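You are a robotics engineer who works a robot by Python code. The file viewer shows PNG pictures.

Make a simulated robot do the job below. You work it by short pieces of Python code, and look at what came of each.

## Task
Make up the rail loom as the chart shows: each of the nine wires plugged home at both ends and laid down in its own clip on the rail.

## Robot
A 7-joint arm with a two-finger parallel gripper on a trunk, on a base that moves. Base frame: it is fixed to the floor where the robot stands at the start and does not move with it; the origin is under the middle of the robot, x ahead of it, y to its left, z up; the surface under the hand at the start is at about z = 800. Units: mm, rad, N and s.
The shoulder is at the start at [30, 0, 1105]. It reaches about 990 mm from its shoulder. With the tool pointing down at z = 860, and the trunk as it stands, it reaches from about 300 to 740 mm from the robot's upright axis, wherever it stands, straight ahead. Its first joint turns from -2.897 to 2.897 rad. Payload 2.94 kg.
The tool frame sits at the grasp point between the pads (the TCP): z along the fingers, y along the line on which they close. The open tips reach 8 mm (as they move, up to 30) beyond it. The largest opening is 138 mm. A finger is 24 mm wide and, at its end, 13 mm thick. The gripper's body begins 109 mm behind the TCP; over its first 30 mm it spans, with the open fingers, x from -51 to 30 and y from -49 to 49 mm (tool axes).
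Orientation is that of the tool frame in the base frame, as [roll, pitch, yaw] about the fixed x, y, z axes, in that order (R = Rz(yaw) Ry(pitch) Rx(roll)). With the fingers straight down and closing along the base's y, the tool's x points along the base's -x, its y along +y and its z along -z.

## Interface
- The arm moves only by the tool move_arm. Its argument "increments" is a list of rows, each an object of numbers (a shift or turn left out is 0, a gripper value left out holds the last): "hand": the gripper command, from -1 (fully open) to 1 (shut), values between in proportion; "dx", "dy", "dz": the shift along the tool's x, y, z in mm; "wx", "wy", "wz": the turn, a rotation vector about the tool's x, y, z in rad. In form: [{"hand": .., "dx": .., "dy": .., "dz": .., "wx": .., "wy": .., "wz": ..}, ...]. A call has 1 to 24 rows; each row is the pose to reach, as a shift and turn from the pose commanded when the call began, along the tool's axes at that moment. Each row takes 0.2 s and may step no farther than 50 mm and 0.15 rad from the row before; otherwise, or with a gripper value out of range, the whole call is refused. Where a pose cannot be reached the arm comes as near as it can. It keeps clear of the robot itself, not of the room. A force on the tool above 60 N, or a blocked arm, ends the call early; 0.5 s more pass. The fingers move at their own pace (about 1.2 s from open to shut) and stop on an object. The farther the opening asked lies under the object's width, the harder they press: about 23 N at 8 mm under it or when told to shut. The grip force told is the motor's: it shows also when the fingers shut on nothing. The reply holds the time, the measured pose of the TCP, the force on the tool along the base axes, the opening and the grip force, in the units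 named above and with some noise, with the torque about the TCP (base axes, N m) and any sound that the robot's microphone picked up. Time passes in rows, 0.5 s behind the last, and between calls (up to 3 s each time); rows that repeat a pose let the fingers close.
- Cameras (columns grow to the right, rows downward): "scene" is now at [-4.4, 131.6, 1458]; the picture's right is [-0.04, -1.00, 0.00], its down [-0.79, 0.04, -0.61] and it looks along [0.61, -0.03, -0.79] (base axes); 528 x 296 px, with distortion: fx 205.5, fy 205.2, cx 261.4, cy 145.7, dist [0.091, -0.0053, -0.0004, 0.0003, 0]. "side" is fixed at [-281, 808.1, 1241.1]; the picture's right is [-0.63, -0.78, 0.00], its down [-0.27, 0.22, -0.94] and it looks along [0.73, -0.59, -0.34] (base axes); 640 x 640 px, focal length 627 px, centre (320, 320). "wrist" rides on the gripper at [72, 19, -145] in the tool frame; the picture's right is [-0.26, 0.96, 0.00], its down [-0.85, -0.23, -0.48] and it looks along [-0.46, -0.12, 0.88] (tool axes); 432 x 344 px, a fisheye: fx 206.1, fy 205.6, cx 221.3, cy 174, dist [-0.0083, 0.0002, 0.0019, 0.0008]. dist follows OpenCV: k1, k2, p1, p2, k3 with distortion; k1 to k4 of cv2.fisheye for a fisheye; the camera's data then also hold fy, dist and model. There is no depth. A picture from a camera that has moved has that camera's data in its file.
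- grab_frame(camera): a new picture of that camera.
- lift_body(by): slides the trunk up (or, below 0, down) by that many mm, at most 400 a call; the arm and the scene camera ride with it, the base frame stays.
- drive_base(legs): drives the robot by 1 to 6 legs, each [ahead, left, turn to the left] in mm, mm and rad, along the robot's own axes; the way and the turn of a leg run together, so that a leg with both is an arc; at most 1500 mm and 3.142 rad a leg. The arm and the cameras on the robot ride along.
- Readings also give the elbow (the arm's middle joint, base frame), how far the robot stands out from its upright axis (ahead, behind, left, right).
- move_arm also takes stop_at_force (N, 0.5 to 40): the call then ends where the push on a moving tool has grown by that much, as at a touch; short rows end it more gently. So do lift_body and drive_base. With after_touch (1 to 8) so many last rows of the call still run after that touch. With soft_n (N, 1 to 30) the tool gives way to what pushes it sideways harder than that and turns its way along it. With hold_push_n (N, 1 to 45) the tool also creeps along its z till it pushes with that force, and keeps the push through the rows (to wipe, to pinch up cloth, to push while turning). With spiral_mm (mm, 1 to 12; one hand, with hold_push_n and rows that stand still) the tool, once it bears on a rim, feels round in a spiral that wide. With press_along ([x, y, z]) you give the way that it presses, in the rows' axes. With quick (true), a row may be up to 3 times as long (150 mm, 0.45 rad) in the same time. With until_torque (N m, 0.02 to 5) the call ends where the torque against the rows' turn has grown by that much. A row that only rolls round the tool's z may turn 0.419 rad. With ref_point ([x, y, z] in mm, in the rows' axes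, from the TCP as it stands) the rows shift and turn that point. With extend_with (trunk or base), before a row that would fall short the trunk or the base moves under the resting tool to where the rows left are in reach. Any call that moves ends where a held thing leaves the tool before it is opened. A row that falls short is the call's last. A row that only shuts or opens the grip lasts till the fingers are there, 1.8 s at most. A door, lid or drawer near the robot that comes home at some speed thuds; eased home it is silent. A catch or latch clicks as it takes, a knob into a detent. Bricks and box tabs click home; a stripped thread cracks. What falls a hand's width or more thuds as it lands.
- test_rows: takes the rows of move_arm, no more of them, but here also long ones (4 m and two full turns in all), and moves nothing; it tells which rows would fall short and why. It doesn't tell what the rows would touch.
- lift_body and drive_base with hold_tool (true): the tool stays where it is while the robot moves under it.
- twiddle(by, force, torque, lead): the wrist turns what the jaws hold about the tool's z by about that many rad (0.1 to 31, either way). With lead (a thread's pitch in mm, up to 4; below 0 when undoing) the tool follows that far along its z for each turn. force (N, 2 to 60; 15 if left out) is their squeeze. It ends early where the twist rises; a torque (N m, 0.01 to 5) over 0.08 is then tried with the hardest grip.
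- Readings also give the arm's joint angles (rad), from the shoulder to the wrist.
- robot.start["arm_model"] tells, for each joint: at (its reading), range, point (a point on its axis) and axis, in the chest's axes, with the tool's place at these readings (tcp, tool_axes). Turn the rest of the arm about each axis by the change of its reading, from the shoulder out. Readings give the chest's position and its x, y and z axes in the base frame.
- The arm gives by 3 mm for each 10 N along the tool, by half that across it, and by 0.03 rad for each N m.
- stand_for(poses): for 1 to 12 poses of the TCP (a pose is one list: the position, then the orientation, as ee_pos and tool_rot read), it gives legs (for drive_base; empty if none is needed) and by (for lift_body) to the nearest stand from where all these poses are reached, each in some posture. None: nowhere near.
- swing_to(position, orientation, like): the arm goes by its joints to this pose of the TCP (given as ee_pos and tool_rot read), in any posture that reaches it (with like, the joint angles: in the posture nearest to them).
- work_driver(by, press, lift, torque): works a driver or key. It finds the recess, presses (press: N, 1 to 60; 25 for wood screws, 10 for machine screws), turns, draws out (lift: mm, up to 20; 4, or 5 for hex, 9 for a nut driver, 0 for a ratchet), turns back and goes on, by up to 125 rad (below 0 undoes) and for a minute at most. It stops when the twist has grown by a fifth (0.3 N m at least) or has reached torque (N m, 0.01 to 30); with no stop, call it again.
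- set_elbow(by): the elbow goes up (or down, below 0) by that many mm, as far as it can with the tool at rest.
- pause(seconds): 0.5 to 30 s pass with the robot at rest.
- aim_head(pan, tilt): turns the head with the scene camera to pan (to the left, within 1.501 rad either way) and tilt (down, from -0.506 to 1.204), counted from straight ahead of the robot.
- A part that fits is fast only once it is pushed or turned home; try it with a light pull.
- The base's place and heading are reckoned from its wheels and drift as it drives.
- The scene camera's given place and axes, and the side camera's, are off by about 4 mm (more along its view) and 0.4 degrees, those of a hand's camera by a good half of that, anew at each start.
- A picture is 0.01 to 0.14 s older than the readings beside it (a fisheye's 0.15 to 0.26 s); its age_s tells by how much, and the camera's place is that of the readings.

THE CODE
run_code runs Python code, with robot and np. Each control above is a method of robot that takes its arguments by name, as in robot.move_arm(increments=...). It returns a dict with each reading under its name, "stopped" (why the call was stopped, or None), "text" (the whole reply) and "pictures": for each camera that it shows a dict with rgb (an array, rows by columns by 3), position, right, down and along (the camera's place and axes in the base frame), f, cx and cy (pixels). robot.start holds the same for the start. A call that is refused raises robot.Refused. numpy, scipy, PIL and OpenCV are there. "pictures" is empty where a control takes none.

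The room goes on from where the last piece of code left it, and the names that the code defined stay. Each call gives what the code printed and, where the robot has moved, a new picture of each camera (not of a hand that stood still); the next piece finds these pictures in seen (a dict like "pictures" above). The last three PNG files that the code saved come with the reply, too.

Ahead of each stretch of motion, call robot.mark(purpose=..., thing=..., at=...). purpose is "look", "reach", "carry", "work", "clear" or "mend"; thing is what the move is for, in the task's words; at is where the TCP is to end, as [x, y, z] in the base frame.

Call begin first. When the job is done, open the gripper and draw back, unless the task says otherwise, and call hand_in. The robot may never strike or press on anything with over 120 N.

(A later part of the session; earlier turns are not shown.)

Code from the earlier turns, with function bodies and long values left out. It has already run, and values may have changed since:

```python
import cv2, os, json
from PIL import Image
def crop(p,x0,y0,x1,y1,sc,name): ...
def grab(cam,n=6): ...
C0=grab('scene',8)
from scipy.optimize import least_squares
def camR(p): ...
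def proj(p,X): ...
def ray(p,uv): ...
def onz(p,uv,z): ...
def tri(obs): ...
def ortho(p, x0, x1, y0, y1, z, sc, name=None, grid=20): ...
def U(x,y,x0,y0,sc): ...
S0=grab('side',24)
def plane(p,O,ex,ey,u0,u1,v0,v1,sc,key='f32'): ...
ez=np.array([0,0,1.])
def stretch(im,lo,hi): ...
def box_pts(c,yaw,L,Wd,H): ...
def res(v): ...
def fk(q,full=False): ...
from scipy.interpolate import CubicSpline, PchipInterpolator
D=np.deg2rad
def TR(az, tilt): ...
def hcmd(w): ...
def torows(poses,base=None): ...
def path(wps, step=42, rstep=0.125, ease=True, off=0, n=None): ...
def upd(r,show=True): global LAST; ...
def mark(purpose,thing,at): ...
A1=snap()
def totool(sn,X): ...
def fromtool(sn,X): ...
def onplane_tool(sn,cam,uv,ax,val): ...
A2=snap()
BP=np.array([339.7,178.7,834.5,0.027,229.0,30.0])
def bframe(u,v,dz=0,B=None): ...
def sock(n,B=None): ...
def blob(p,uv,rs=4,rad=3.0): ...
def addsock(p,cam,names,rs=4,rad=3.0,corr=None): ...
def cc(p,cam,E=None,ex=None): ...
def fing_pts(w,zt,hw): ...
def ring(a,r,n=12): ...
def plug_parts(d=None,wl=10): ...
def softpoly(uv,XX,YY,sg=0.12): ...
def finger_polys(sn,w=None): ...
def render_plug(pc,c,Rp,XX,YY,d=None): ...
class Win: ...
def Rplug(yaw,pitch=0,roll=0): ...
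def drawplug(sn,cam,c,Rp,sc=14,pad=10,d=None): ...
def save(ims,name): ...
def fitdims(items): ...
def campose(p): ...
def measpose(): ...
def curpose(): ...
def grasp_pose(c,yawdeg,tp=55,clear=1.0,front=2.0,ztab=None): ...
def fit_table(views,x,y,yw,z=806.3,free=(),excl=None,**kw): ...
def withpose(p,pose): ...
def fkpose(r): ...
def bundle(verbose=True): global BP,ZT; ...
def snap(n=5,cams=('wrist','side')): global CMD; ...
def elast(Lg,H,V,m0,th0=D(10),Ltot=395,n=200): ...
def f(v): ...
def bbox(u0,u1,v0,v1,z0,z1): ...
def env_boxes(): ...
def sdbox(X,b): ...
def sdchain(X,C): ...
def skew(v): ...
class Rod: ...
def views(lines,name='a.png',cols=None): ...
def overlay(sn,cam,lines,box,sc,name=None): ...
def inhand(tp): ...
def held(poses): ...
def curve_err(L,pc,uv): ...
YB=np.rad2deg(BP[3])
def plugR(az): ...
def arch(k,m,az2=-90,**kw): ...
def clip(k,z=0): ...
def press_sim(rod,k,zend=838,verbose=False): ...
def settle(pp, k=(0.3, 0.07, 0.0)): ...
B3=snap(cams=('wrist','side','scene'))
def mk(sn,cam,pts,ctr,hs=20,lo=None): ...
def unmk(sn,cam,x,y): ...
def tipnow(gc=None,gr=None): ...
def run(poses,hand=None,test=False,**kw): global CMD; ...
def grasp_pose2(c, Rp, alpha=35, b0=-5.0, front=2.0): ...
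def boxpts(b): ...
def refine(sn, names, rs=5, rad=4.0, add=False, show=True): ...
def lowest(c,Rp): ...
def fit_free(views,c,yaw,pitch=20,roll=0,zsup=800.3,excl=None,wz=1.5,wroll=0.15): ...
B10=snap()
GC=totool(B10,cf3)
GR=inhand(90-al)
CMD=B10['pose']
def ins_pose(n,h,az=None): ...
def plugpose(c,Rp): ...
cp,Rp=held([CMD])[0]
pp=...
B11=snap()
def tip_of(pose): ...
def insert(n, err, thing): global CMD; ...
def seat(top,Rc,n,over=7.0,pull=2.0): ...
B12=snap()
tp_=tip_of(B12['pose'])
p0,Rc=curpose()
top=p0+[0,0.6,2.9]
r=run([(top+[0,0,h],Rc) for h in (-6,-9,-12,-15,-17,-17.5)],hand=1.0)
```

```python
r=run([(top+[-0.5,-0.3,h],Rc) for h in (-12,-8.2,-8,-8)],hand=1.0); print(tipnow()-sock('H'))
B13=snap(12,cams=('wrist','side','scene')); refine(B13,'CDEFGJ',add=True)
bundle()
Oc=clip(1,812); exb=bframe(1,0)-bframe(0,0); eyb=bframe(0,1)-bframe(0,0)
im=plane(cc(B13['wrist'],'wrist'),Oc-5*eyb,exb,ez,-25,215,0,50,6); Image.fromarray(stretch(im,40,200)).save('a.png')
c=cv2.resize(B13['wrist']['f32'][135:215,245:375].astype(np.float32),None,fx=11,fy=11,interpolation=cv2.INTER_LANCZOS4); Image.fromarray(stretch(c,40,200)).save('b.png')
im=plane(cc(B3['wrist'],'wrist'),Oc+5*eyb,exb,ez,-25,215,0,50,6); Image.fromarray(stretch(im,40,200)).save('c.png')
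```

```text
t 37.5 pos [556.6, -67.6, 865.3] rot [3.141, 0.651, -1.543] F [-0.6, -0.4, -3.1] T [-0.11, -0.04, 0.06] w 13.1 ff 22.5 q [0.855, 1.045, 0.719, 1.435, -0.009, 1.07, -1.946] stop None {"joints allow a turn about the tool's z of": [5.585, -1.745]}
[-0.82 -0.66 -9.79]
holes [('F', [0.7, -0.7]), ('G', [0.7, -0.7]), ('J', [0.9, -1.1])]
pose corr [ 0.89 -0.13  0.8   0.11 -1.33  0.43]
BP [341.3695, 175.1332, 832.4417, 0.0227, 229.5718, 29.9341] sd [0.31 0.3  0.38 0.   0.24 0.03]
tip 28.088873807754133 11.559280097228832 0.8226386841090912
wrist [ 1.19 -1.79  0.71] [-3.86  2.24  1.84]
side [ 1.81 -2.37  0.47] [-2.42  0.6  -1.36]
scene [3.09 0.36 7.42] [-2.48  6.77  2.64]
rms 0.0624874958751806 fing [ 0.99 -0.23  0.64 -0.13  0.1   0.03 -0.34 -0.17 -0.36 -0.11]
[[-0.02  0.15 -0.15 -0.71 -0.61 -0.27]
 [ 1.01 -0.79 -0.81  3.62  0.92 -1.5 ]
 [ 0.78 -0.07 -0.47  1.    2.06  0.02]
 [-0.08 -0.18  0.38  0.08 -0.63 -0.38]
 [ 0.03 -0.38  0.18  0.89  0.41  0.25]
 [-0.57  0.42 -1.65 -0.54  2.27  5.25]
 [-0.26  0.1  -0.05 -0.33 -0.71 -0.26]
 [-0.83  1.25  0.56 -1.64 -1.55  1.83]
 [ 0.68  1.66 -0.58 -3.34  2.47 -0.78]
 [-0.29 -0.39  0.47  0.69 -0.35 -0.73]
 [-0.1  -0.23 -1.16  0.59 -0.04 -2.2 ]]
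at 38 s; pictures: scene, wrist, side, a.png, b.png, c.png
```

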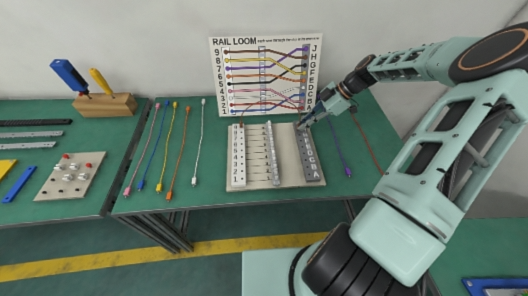

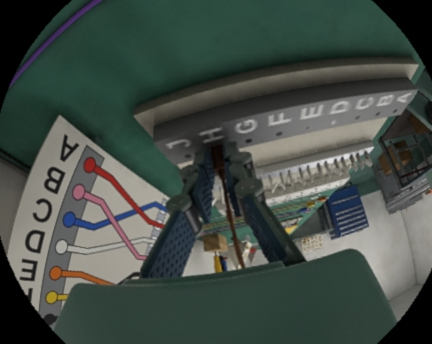

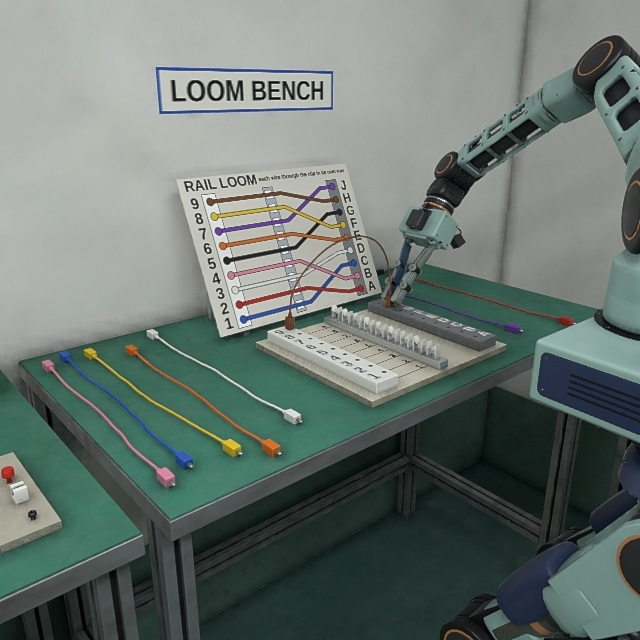

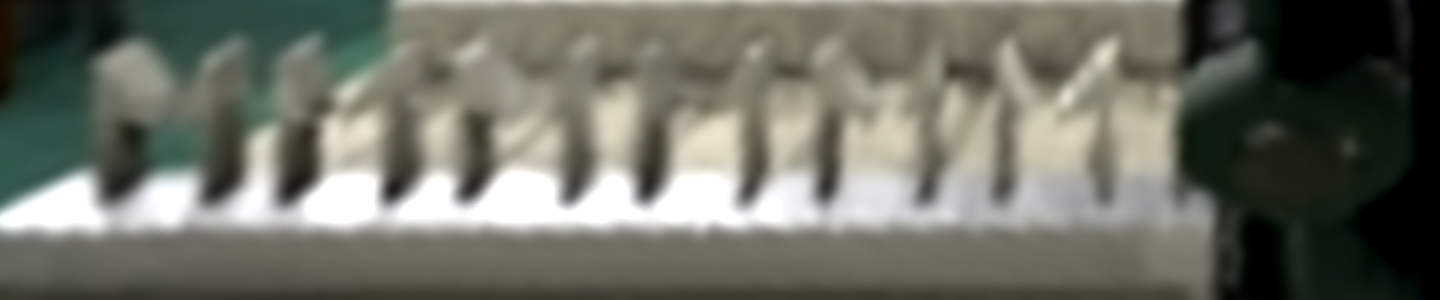

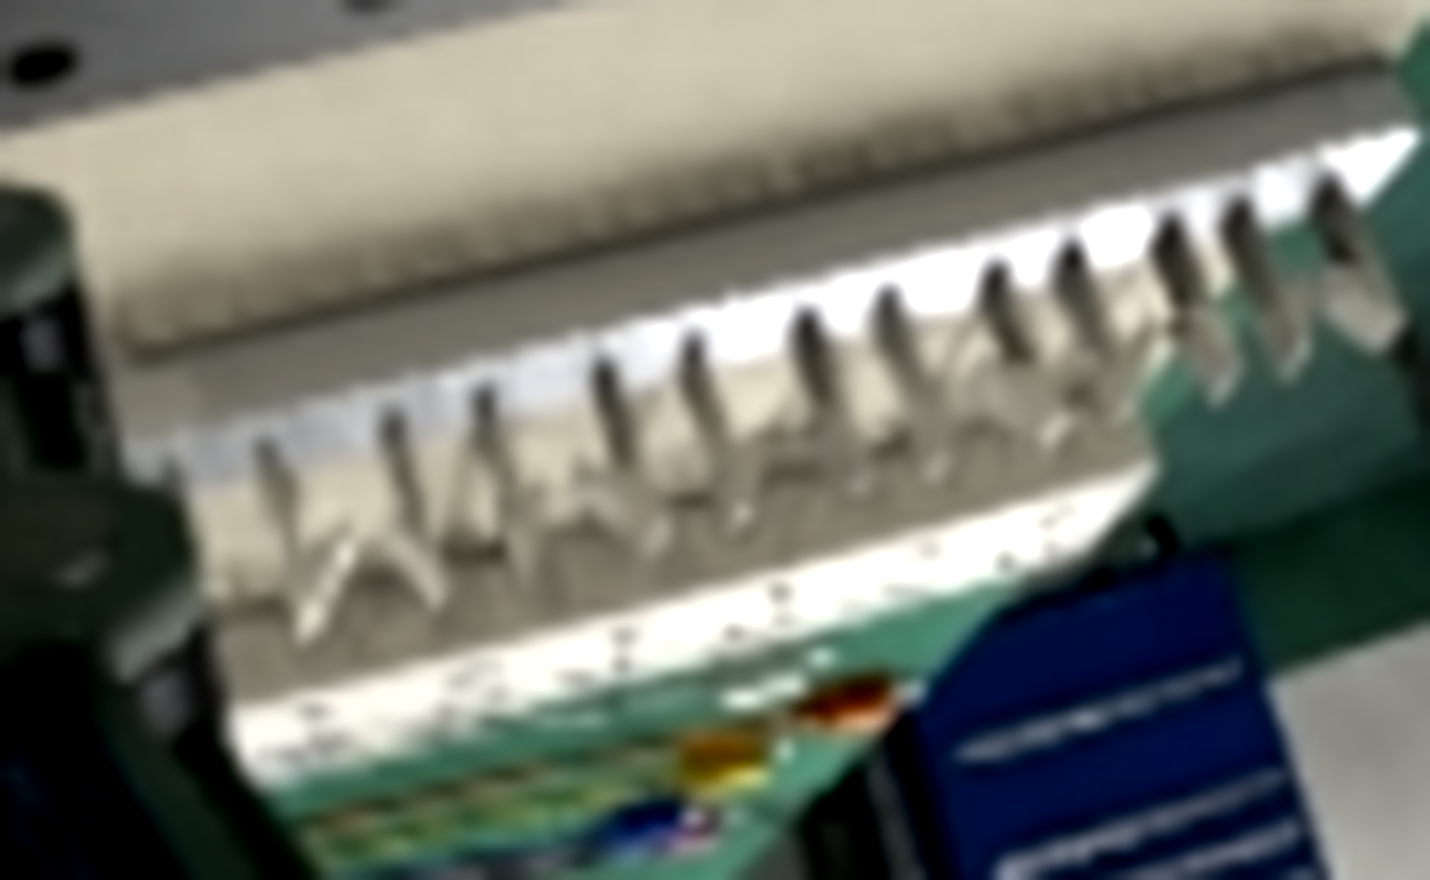

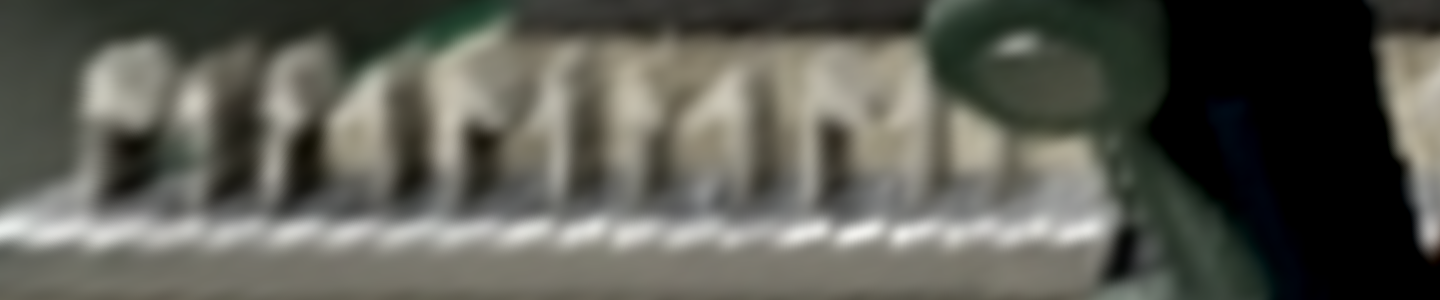

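```python
a=arch(9,'H',-90)
save([overlay(B13,'side',[a.line()],(270,215,420,345),6),overlay(B13,'scene',[a.line()],(225,70,325,150),7)],'a.png')
im=plane(cc(A2['wrist'],'wrist'),clip(1,826),exb,eyb,-25,130,-30,30,8); Image.fromarray(stretch(im,40,255)).save('b.png')
im=plane(cc(A1['wrist'],'wrist'),clip(1,850),exb,eyb,-25,260,-30,30,5); Image.fromarray(stretch(im,40,255)).save('c.png')
# rail dimensions from the side picture
sc0=cc(S0,'side')
def tob(X): return np.array([(X-bframe(0,0))@exb,(X-bframe(0,0))@eyb+BP[4]/2,X[2]])
for nm,uv,z in (('rail near-left bottom',(1297,787),812.3),('near-right bottom',(1385,752),812.3),('far-left bottom',(27,262),812.3)): print(nm,tob(onz(sc0,U(*uv,322,298,11),z)))
X0=onz(sc0,U(1297,787,322,298,11),812.3)
for z in (822,824,826): print(z,(proj(sc0,[X0[0],X0[1],z])[0]-[322,298]+.5)*11)
```

```text
rail near-left bottom [-22.56   6.93 812.3 ]
near-right bottom [-22.98 -12.99 812.3 ]
far-left bottom [268.48   6.09 812.3 ]
822 [1301.93  727.88]
824 [1302.85  715.54]
826 [1303.77  703.18]
at 38 s; pictures: a.png, b.png, c.png
```

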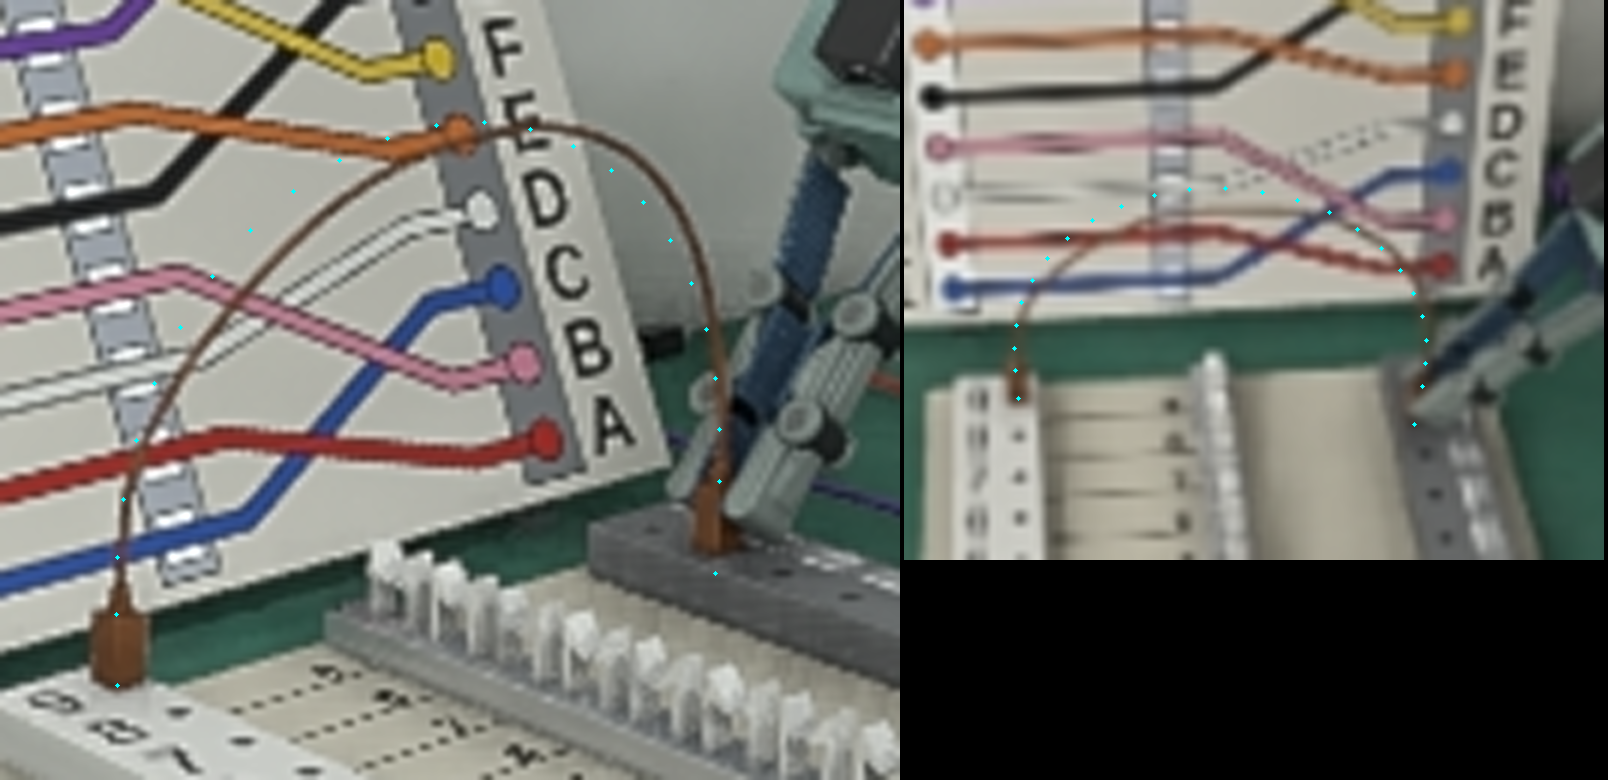

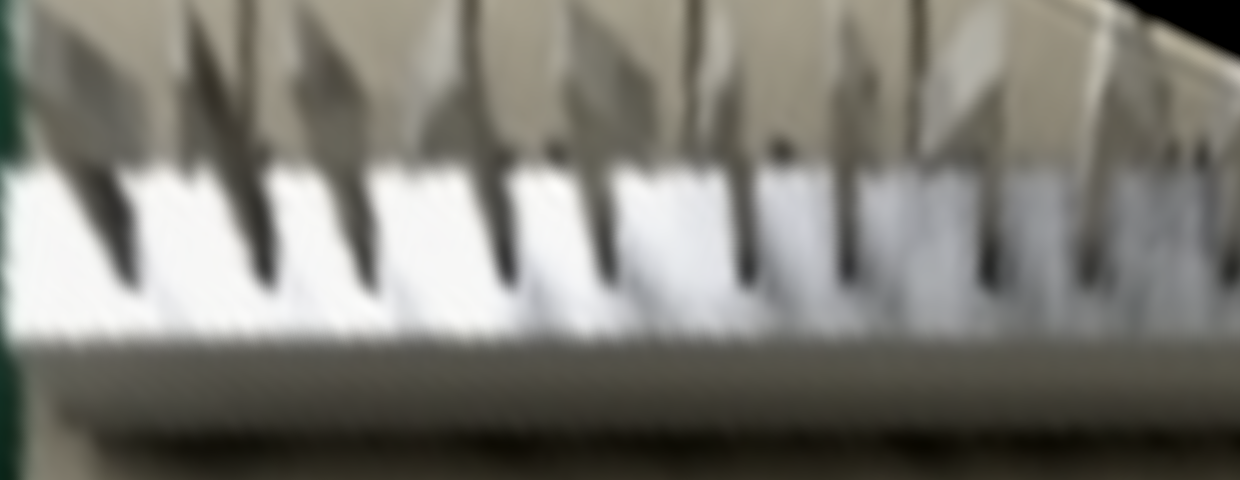

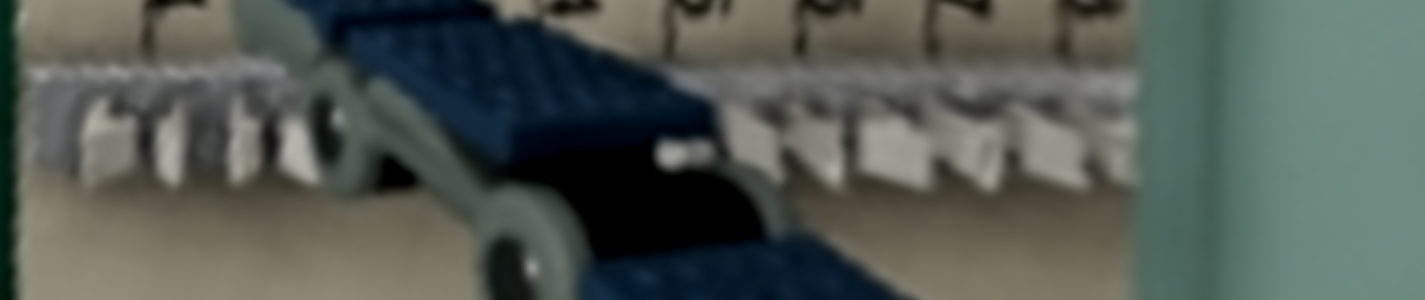

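```python
from scipy import ndimage as ndi
def diffimg(p,ref):
    a=p['f32'].astype(np.float32); b=ref['f32'].astype(np.float32)
    try:
        Wm=np.eye(2,3,dtype=np.float32); m=np.zeros(a.shape[:2],np.uint8)
        if a.shape[0]==640: m[150:640,0:230]=255; m[380:640,0:520]=255
        else: m[100:296,0:130]=255; m[190:250,0:300]=255
        _,Wm=cv2.findTransformECC(a.mean(2),b.mean(2),Wm,cv2.MOTION_EUCLIDEAN,(3,40,1e-5),m,1)
        b=cv2.warpAffine(b,Wm,a.shape[1::-1],flags=cv2.INTER_CUBIC+cv2.WARP_INVERSE_MAP)
    except Exception as e: print('no align')
    g=np.stack([cv2.medianBlur(np.clip((a[...,i]+8)/(b[...,i]+8)*128,0,255).astype(np.uint8),15) for i in range(3)],-1)/128.
    return a-((b+8)*g-8)
d1=diffimg(B13['side'],S0); d2=diffimg(B13['scene'],C0)
f_=lambda d,box,sc: cv2.resize(np.clip(128+d*2,0,255).astype(np.uint8)[box[1]:box[3],box[0]:box[2]],None,fx=sc,fy=sc,interpolation=cv2.INTER_CUBIC)
save([f_(d1,(270,215,420,345),6),f_(d2,(225,70,325,150),7)],'a.png')
```

```text
at 38 s; pictures: a.png
```

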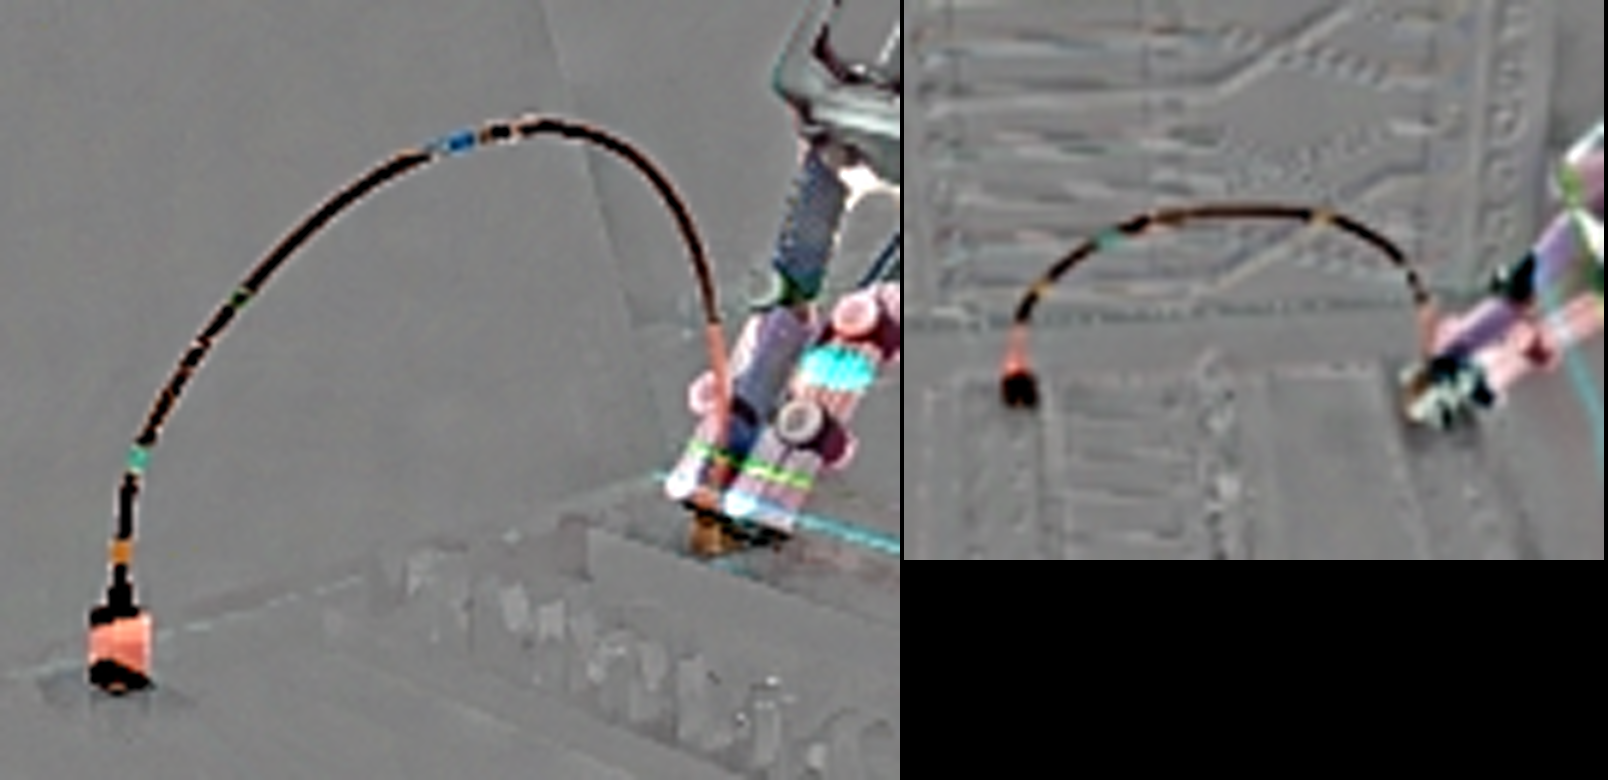

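```python
def ridge(d):
    m=np.minimum(np.linalg.norm(d,axis=2),70).astype(np.float32); return cv2.GaussianBlur(m-ndi.grey_opening(m,size=(6,6)),(0,0),0.6)
def resample(L,n):
    S=np.r_[0,np.cumsum(np.linalg.norm(np.diff(L,axis=0),axis=1))]; return CubicSpline(S,L)(np.linspace(0,S[-1],n)),S[-1]
def track(L0,vws,nm=5,srch=(9,6,3,2),free_end=False,reg=0.03):
    # vws: [(camera, ridge map)]; L0 runs from plug 1's back to plug 2's back
    C0_,Ln=resample(L0,60); t=np.linspace(0,1,60)
    Bm=np.stack([np.sin(np.pi*t)*np.sin((k+1)*np.pi*t) for k in range(nm)]+[np.sin(np.pi*t)]+([t**2,t**4] if free_end else []),1); v=np.zeros((Bm.shape[1],3))
    for Rr in srch:
        Cc=C0_+Bm@v; data=[]
        for pc,rm in vws:
            u=proj(pc,Cc); tg=np.gradient(u,axis=0); tg/=np.linalg.norm(tg,axis=1)[:,None]+1e-9; nr=tg[:,::-1]*[1,-1]; o=np.arange(-Rr,Rr+.01,.25)
            q=u[:,None]+nr[:,None]*o[None,:,None]; val=ndi.map_coordinates(rm,[q[...,1],q[...,0]],order=1)
            val=ndi.gaussian_filter1d(val,0.8,axis=0)*np.exp(-.5*(o/(Rr*1.2))**2); j=val.argmax(1); pk=val.max(1)
            ww=np.clip(val-0.5*pk[:,None],0,None)*(np.abs(o[None]-o[j][:,None])<=2.5); oo=(ww*o).sum(1)/(ww.sum(1)+1e-9)
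            data.append((pc,u+nr*oo[:,None],nr,np.clip((pk-8)/20,0,1)))
        def f(x):
            Cx=C0_+Bm@x.reshape(-1,3); sl=np.linalg.norm(np.diff(Cx,axis=0),axis=1)
            return np.concatenate([((proj(pc,Cx)-tg_)*nr).sum(1)*w*2 for pc,tg_,nr,w in data]+[(sl-sl.mean())*2,[(sl.sum()-Ln)*0.2],x*reg])
        r=least_squares(f,v.ravel(),loss='cauchy'); v=r.x.reshape(-1,3)
    Cc,Lf=resample(C0_+Bm@v,60); print('length %.0f top %.0f, med res %.2f'%(Lf,Cc[:,2].max(),np.median(np.abs(r.fun[:60*len(vws)]))/2)); return Cc
REF={'side':S0,'scene':C0}
def vw(sn,cam,ref=None): return cc(sn[cam],cam),ridge(diffimg(sn[cam],(ref or REF)[cam]))
Cb=track(a.nodes(),[vw(B13,'side'),vw(B13,'scene')])
print(np.array([tob(x) for x in Cb[::6]]).T)
save([overlay(B13,'side',[Cb],(270,215,420,345),6),overlay(B13,'scene',[Cb],(225,70,325,150),7)],'a.png')
def at_s(C,s_):
    S=np.r_[0,np.cumsum(np.linalg.norm(np.diff(C,axis=0),axis=1))]; sp=CubicSpline(S,C); d=sp(s_,1); return sp(s_),d/np.linalg.norm(d)
print(at_s(Cb,174))
def press_sim2(rod,k,sg=174,vg=19.,zend=829):
    rod.boxes=rod.boxes[:-2]+rod.boxes[-1:]; ds=rod.l/3
    i1,i2=int(round((sg-9)/ds))-1,int(round((sg+9)/ds))-1; X=rod.pts(); m0=(X[i1]+X[i2])/2; d0=X[i2]-X[i1]; ln=np.linalg.norm(d0)
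    for f in np.linspace(0,1,36)[1:]:
        m=m0+(clip(k,zend)+eyb*vg-m0)*f; d=d0+(-eyb*ln-d0)*min(1,3*f); d*=ln/np.linalg.norm(d)
        rod.pins=[(i1,m-d/2,np.eye(3)),(i2,m+d/2,np.eye(3))]; rod.step()
    for j in range(15): rod.step()
    return rod
L=[]
for k,m,az in ((9,'H',-90),(5,'G',-90),(2,'A',-100)):
    a2=arch(k,m,az); press_sim2(a2,k); L.append(a2.line()); print(a2.info())
views(L,'b.png')
```

```text
length 397 top 990, med res 0.09
[[ 239.47  238.66  231.75  224.64  216.27  208.86  206.46  207.02  208.64  210.84]
 [ 114.79  108.05   91.92   64.81   31.12   -7.29  -46.95  -80.58 -102.72 -114.29]
 [ 855.24  894.94  931.13  960.05  980.51  989.78  984.2   962.42  928.88  890.35]]
(array([557.1 ,  85.03, 984.73]), array([-0.18, -0.94,  0.3 ]))
plug2 [556. -50. 845.] yaw 158 nose-down 90 roll -113 top 912 twist -30
plug2 [526. -51. 845.] yaw -0 nose-down 90 roll 88 top 908 twist 35
plug2 [346. -55. 845.] yaw 160 nose-down 90 roll -102 top 912 twist -30
at 38 s; pictures: a.png, b.png
```

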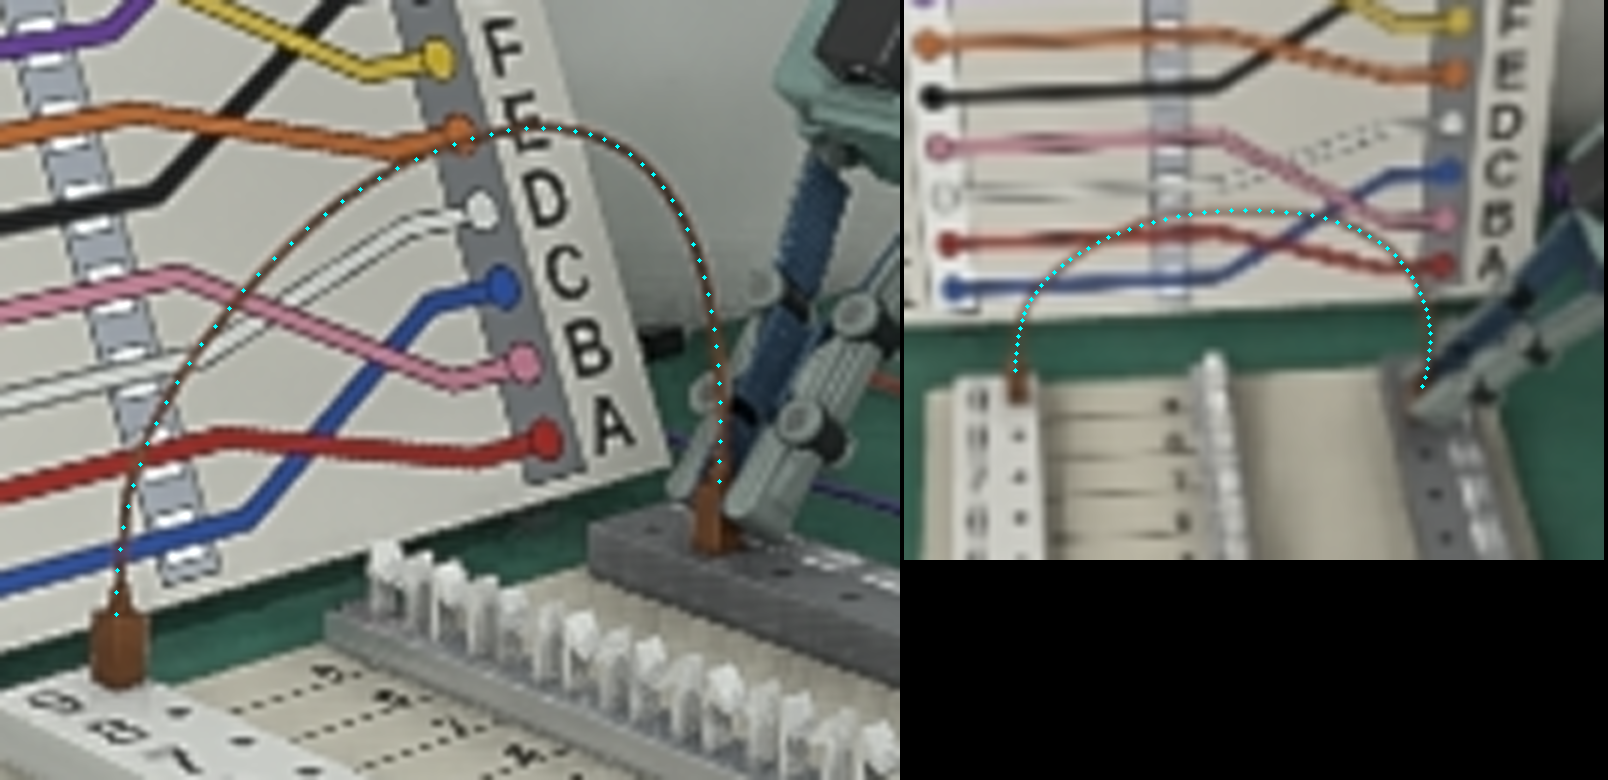

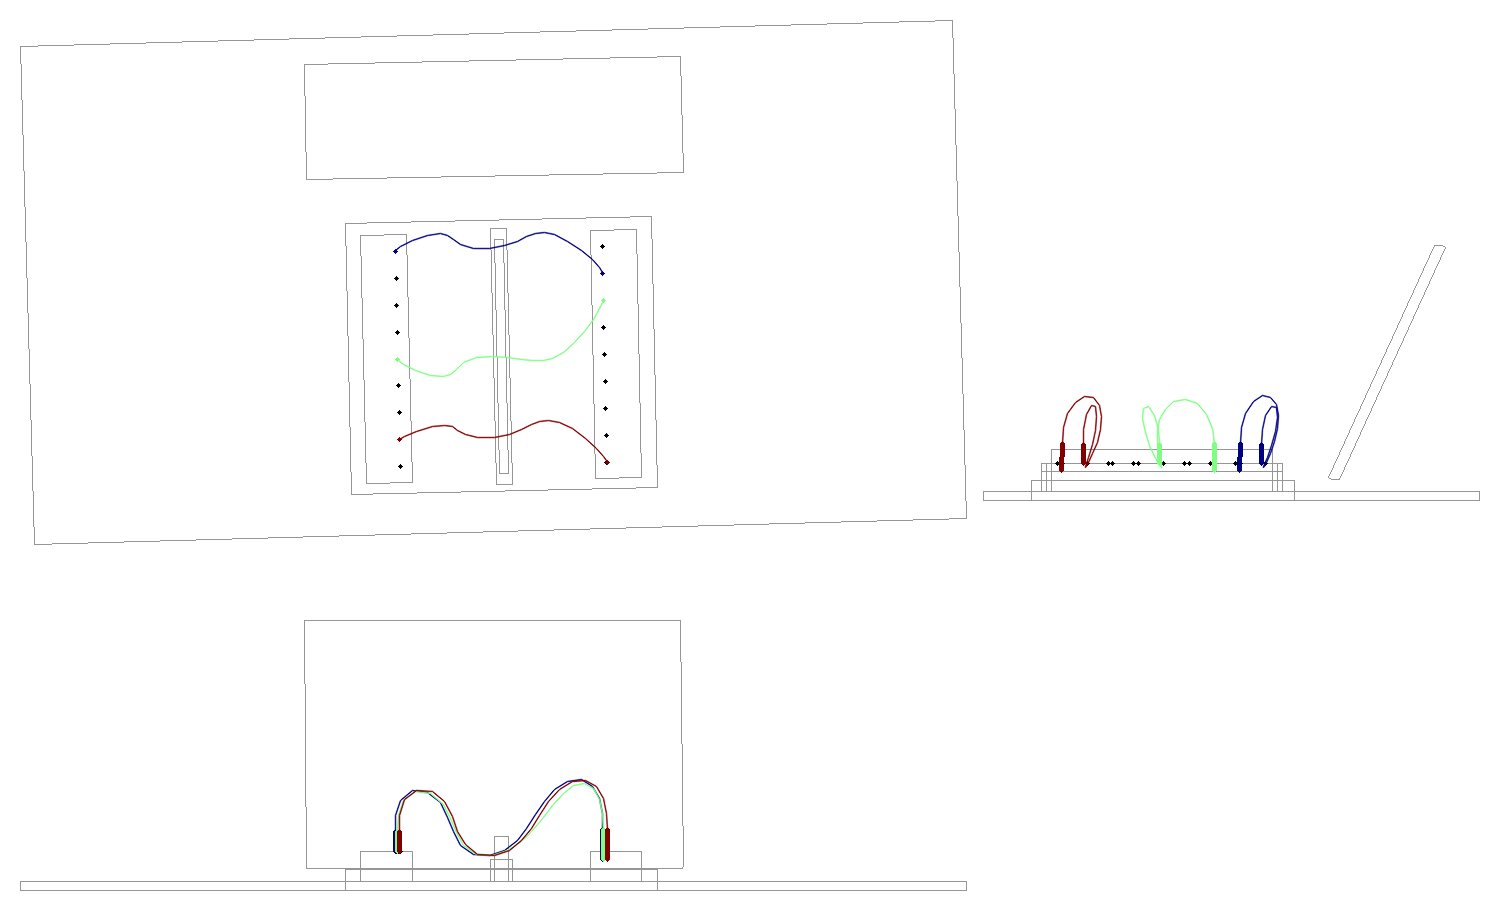

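```python
def release(thing,wopen=20,pull=2.0):
    p0,Rc=curpose(); pr=p0-[0,0,pull]; zt=Rc[:,2]
    mark('clear',thing,pr-zt*35+[0,0,15])
    return [(pr,Rc,hcmd(wopen)),(pr,Rc,hcmd(wopen)),(pr-zt*7+[0,0,1],Rc,hcmd(wopen)),(pr-zt*20+[0,0,5],Rc,hcmd(wopen)),(pr-zt*36+[0,0,16],Rc,hcmd(wopen))]
def pinch_pose(P_,d,side=-1,zg=23.):
    x=d if d[1]*side>0 else -d; z=np.array([0,0,-1.])+x*x[2]; z/=np.linalg.norm(z); R=np.stack([x,np.cross(z,x),z],1)
    return P_-zg*z,R
Pw,dw=at_s(Cb,174); gp,Rg=pinch_pose(Pw,dw); print(gp,Rg)
run(release('brown wire plug in socket H'))
mark('reach','brown wire, top of its arch',gp)
pp=settle(path([([553,-88,945],TR(-90,-28)),([550,-45,1015],TR(-93,-15)),([553,45,1028],TR(-98,5)),(Pw-Rg[:,2]*22,Rg),(Pw,Rg)],off=23,step=38),(0.3,0.05,0))
print(len(pp),run(pp,test=True))
run(pp,hand=hcmd(30))
B14=snap(cams=('wrist','side','scene')); refine(B14,'ABCDEFG')
Cb2=track(Cb,[vw(B14,'side'),vw(B14,'scene')],srch=(4,2)); print(at_s(Cb2,174), totool(B14,at_s(Cb2,174)[0]))
save([overlay(B14,'side',[Cb2[::3]],(270,180,420,345),5),overlay(B14,'wrist',[Cb2[::3]],(100,0,350,290),3)],'a.png')
```

```text
[ 558.41   91.71 1006.7 ] [[-0.18 -0.98 -0.06]
 [-0.94  0.19 -0.29]
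 [ 0.3  -0.   -0.96]]
t 39.0 pos [557.5, -89.9, 908.7] rot [-3.141, 0.653, -1.545] F [0.3, -0.6, 0.3] T [0.02, 0.0, 0.01] w 20.2 ff 0.1 q [0.885, 0.991, 0.737, 1.386, 0.007, 1.175, -1.943] stop None {"joints allow a turn about the tool's z of": [5.585, -1.745]}
13 every row is in reach
t 41.8 pos [560.4, 93.5, 1006.2] rot [3.139, -0.3, -1.764] F [0.3, 0.4, 1.2] T [0.02, 0.0, -0.02] w 30.3 ff 0.1 q [0.002, 0.672, 0.485, 1.363, -0.548, 1.388, -0.799] stop None {"joints allow a turn about the tool's z of": [4.712, -2.443]}
holes [('A', [0.1, 0.8]), ('B', [0.1, 0.8]), ('C', [0.1, 0.9]), ('D', [0.1, 0.9]), ('E', [0.2, 0.9]), ('F', [0.1, 1.0]), ('G', [0.2, 0.9])]
pose corr [-0.31 -1.06  0.38 -1.84  0.44 -0.14]
length 397 top 990, med res 0.11
(array([558.22,  84.95, 985.17]), array([-0.18, -0.94,  0.3 ])) [ 1.    0.33 22.74]
at 42 s; pictures: scene, wrist, side, a.png
```

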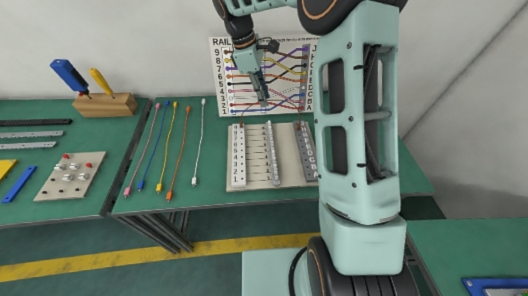

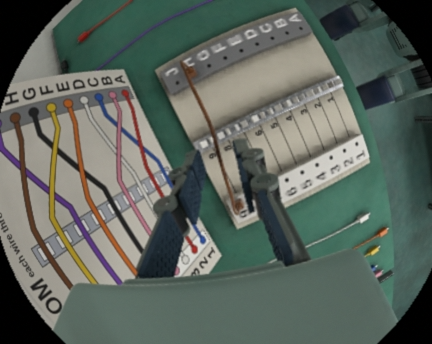

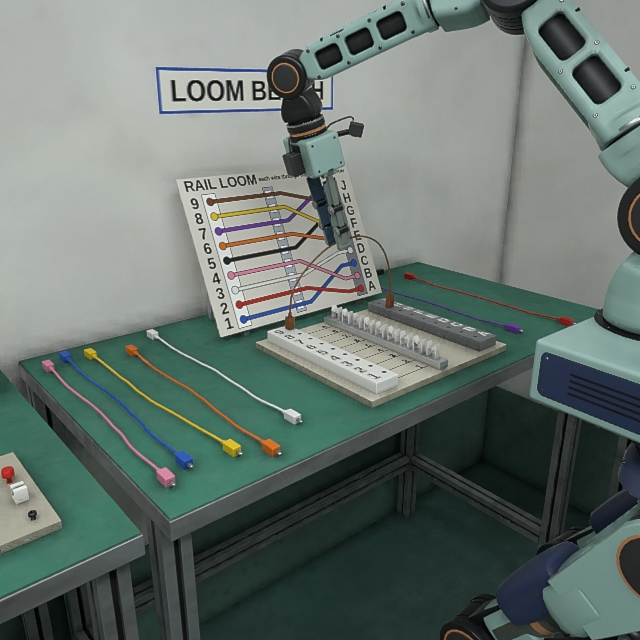

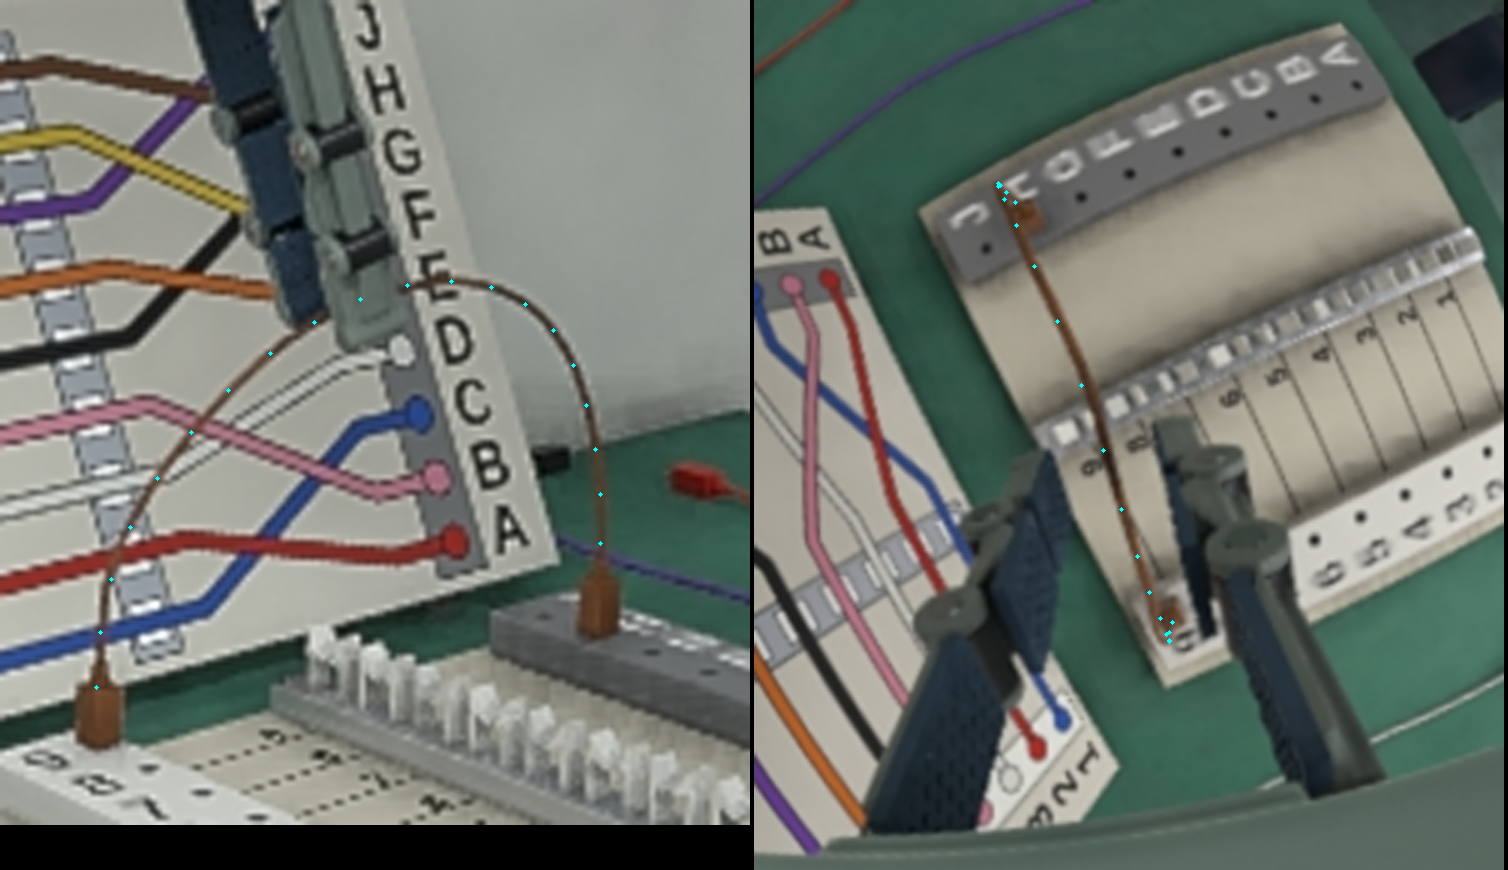

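```python
CMD=B14['pose']; p0,Rc=curpose()
run([(p0,Rc,1.0)])
def clip_pose(k,zw,du=0,vg=19.5,side=-1,zg=23.):
    R=TR(90*side+YB,0); return clip(k,zw)+exb*du-side*vg*eyb-zg*R[:,2],R
mark('carry','brown wire to clip 9',clip_pose(9,831)[0])
pp=settle(path([clip_pose(9,915,du=-4),clip_pose(9,859,du=1)],step=26),(0.3,0.05,0))
run(pp,hand=1.0)
B15=snap(8,cams=('wrist','side','scene')); refine(B15,'ABCDEFG')
crop(B15['side'],270,250,420,350,9,'a.png'); crop(B15['wrist'],130,20,330,240,6,'b.png')
```

```text
t 42.6 pos [560.4, 93.4, 1006.2] rot [3.139, -0.3, -1.764] F [0.2, 0.0, -1.0] T [0.02, 0.0, -0.01] w 2.4 ff 22.5 q [0.002, 0.672, 0.485, 1.363, -0.548, 1.388, -0.799] stop None {'mean force': [0.16, -0.04, -0.01], "joints allow a turn about the tool's z of": [4.712, -2.443]}
t 44.8 pos [584.5, 86.2, 881.4] rot [3.142, 0.005, -1.549] F [0.1, 0.0, -0.4] T [-0.01, 0.01, 0.03] w 2.4 ff 23.3 q [0.229, 0.82, 0.578, 1.517, -0.504, 0.956, -1.098] stop None {"joints allow a turn about the tool's z of": [5.061, -2.269]}
holes []
at 45 s; pictures: scene, wrist, side, a.png, b.png
```

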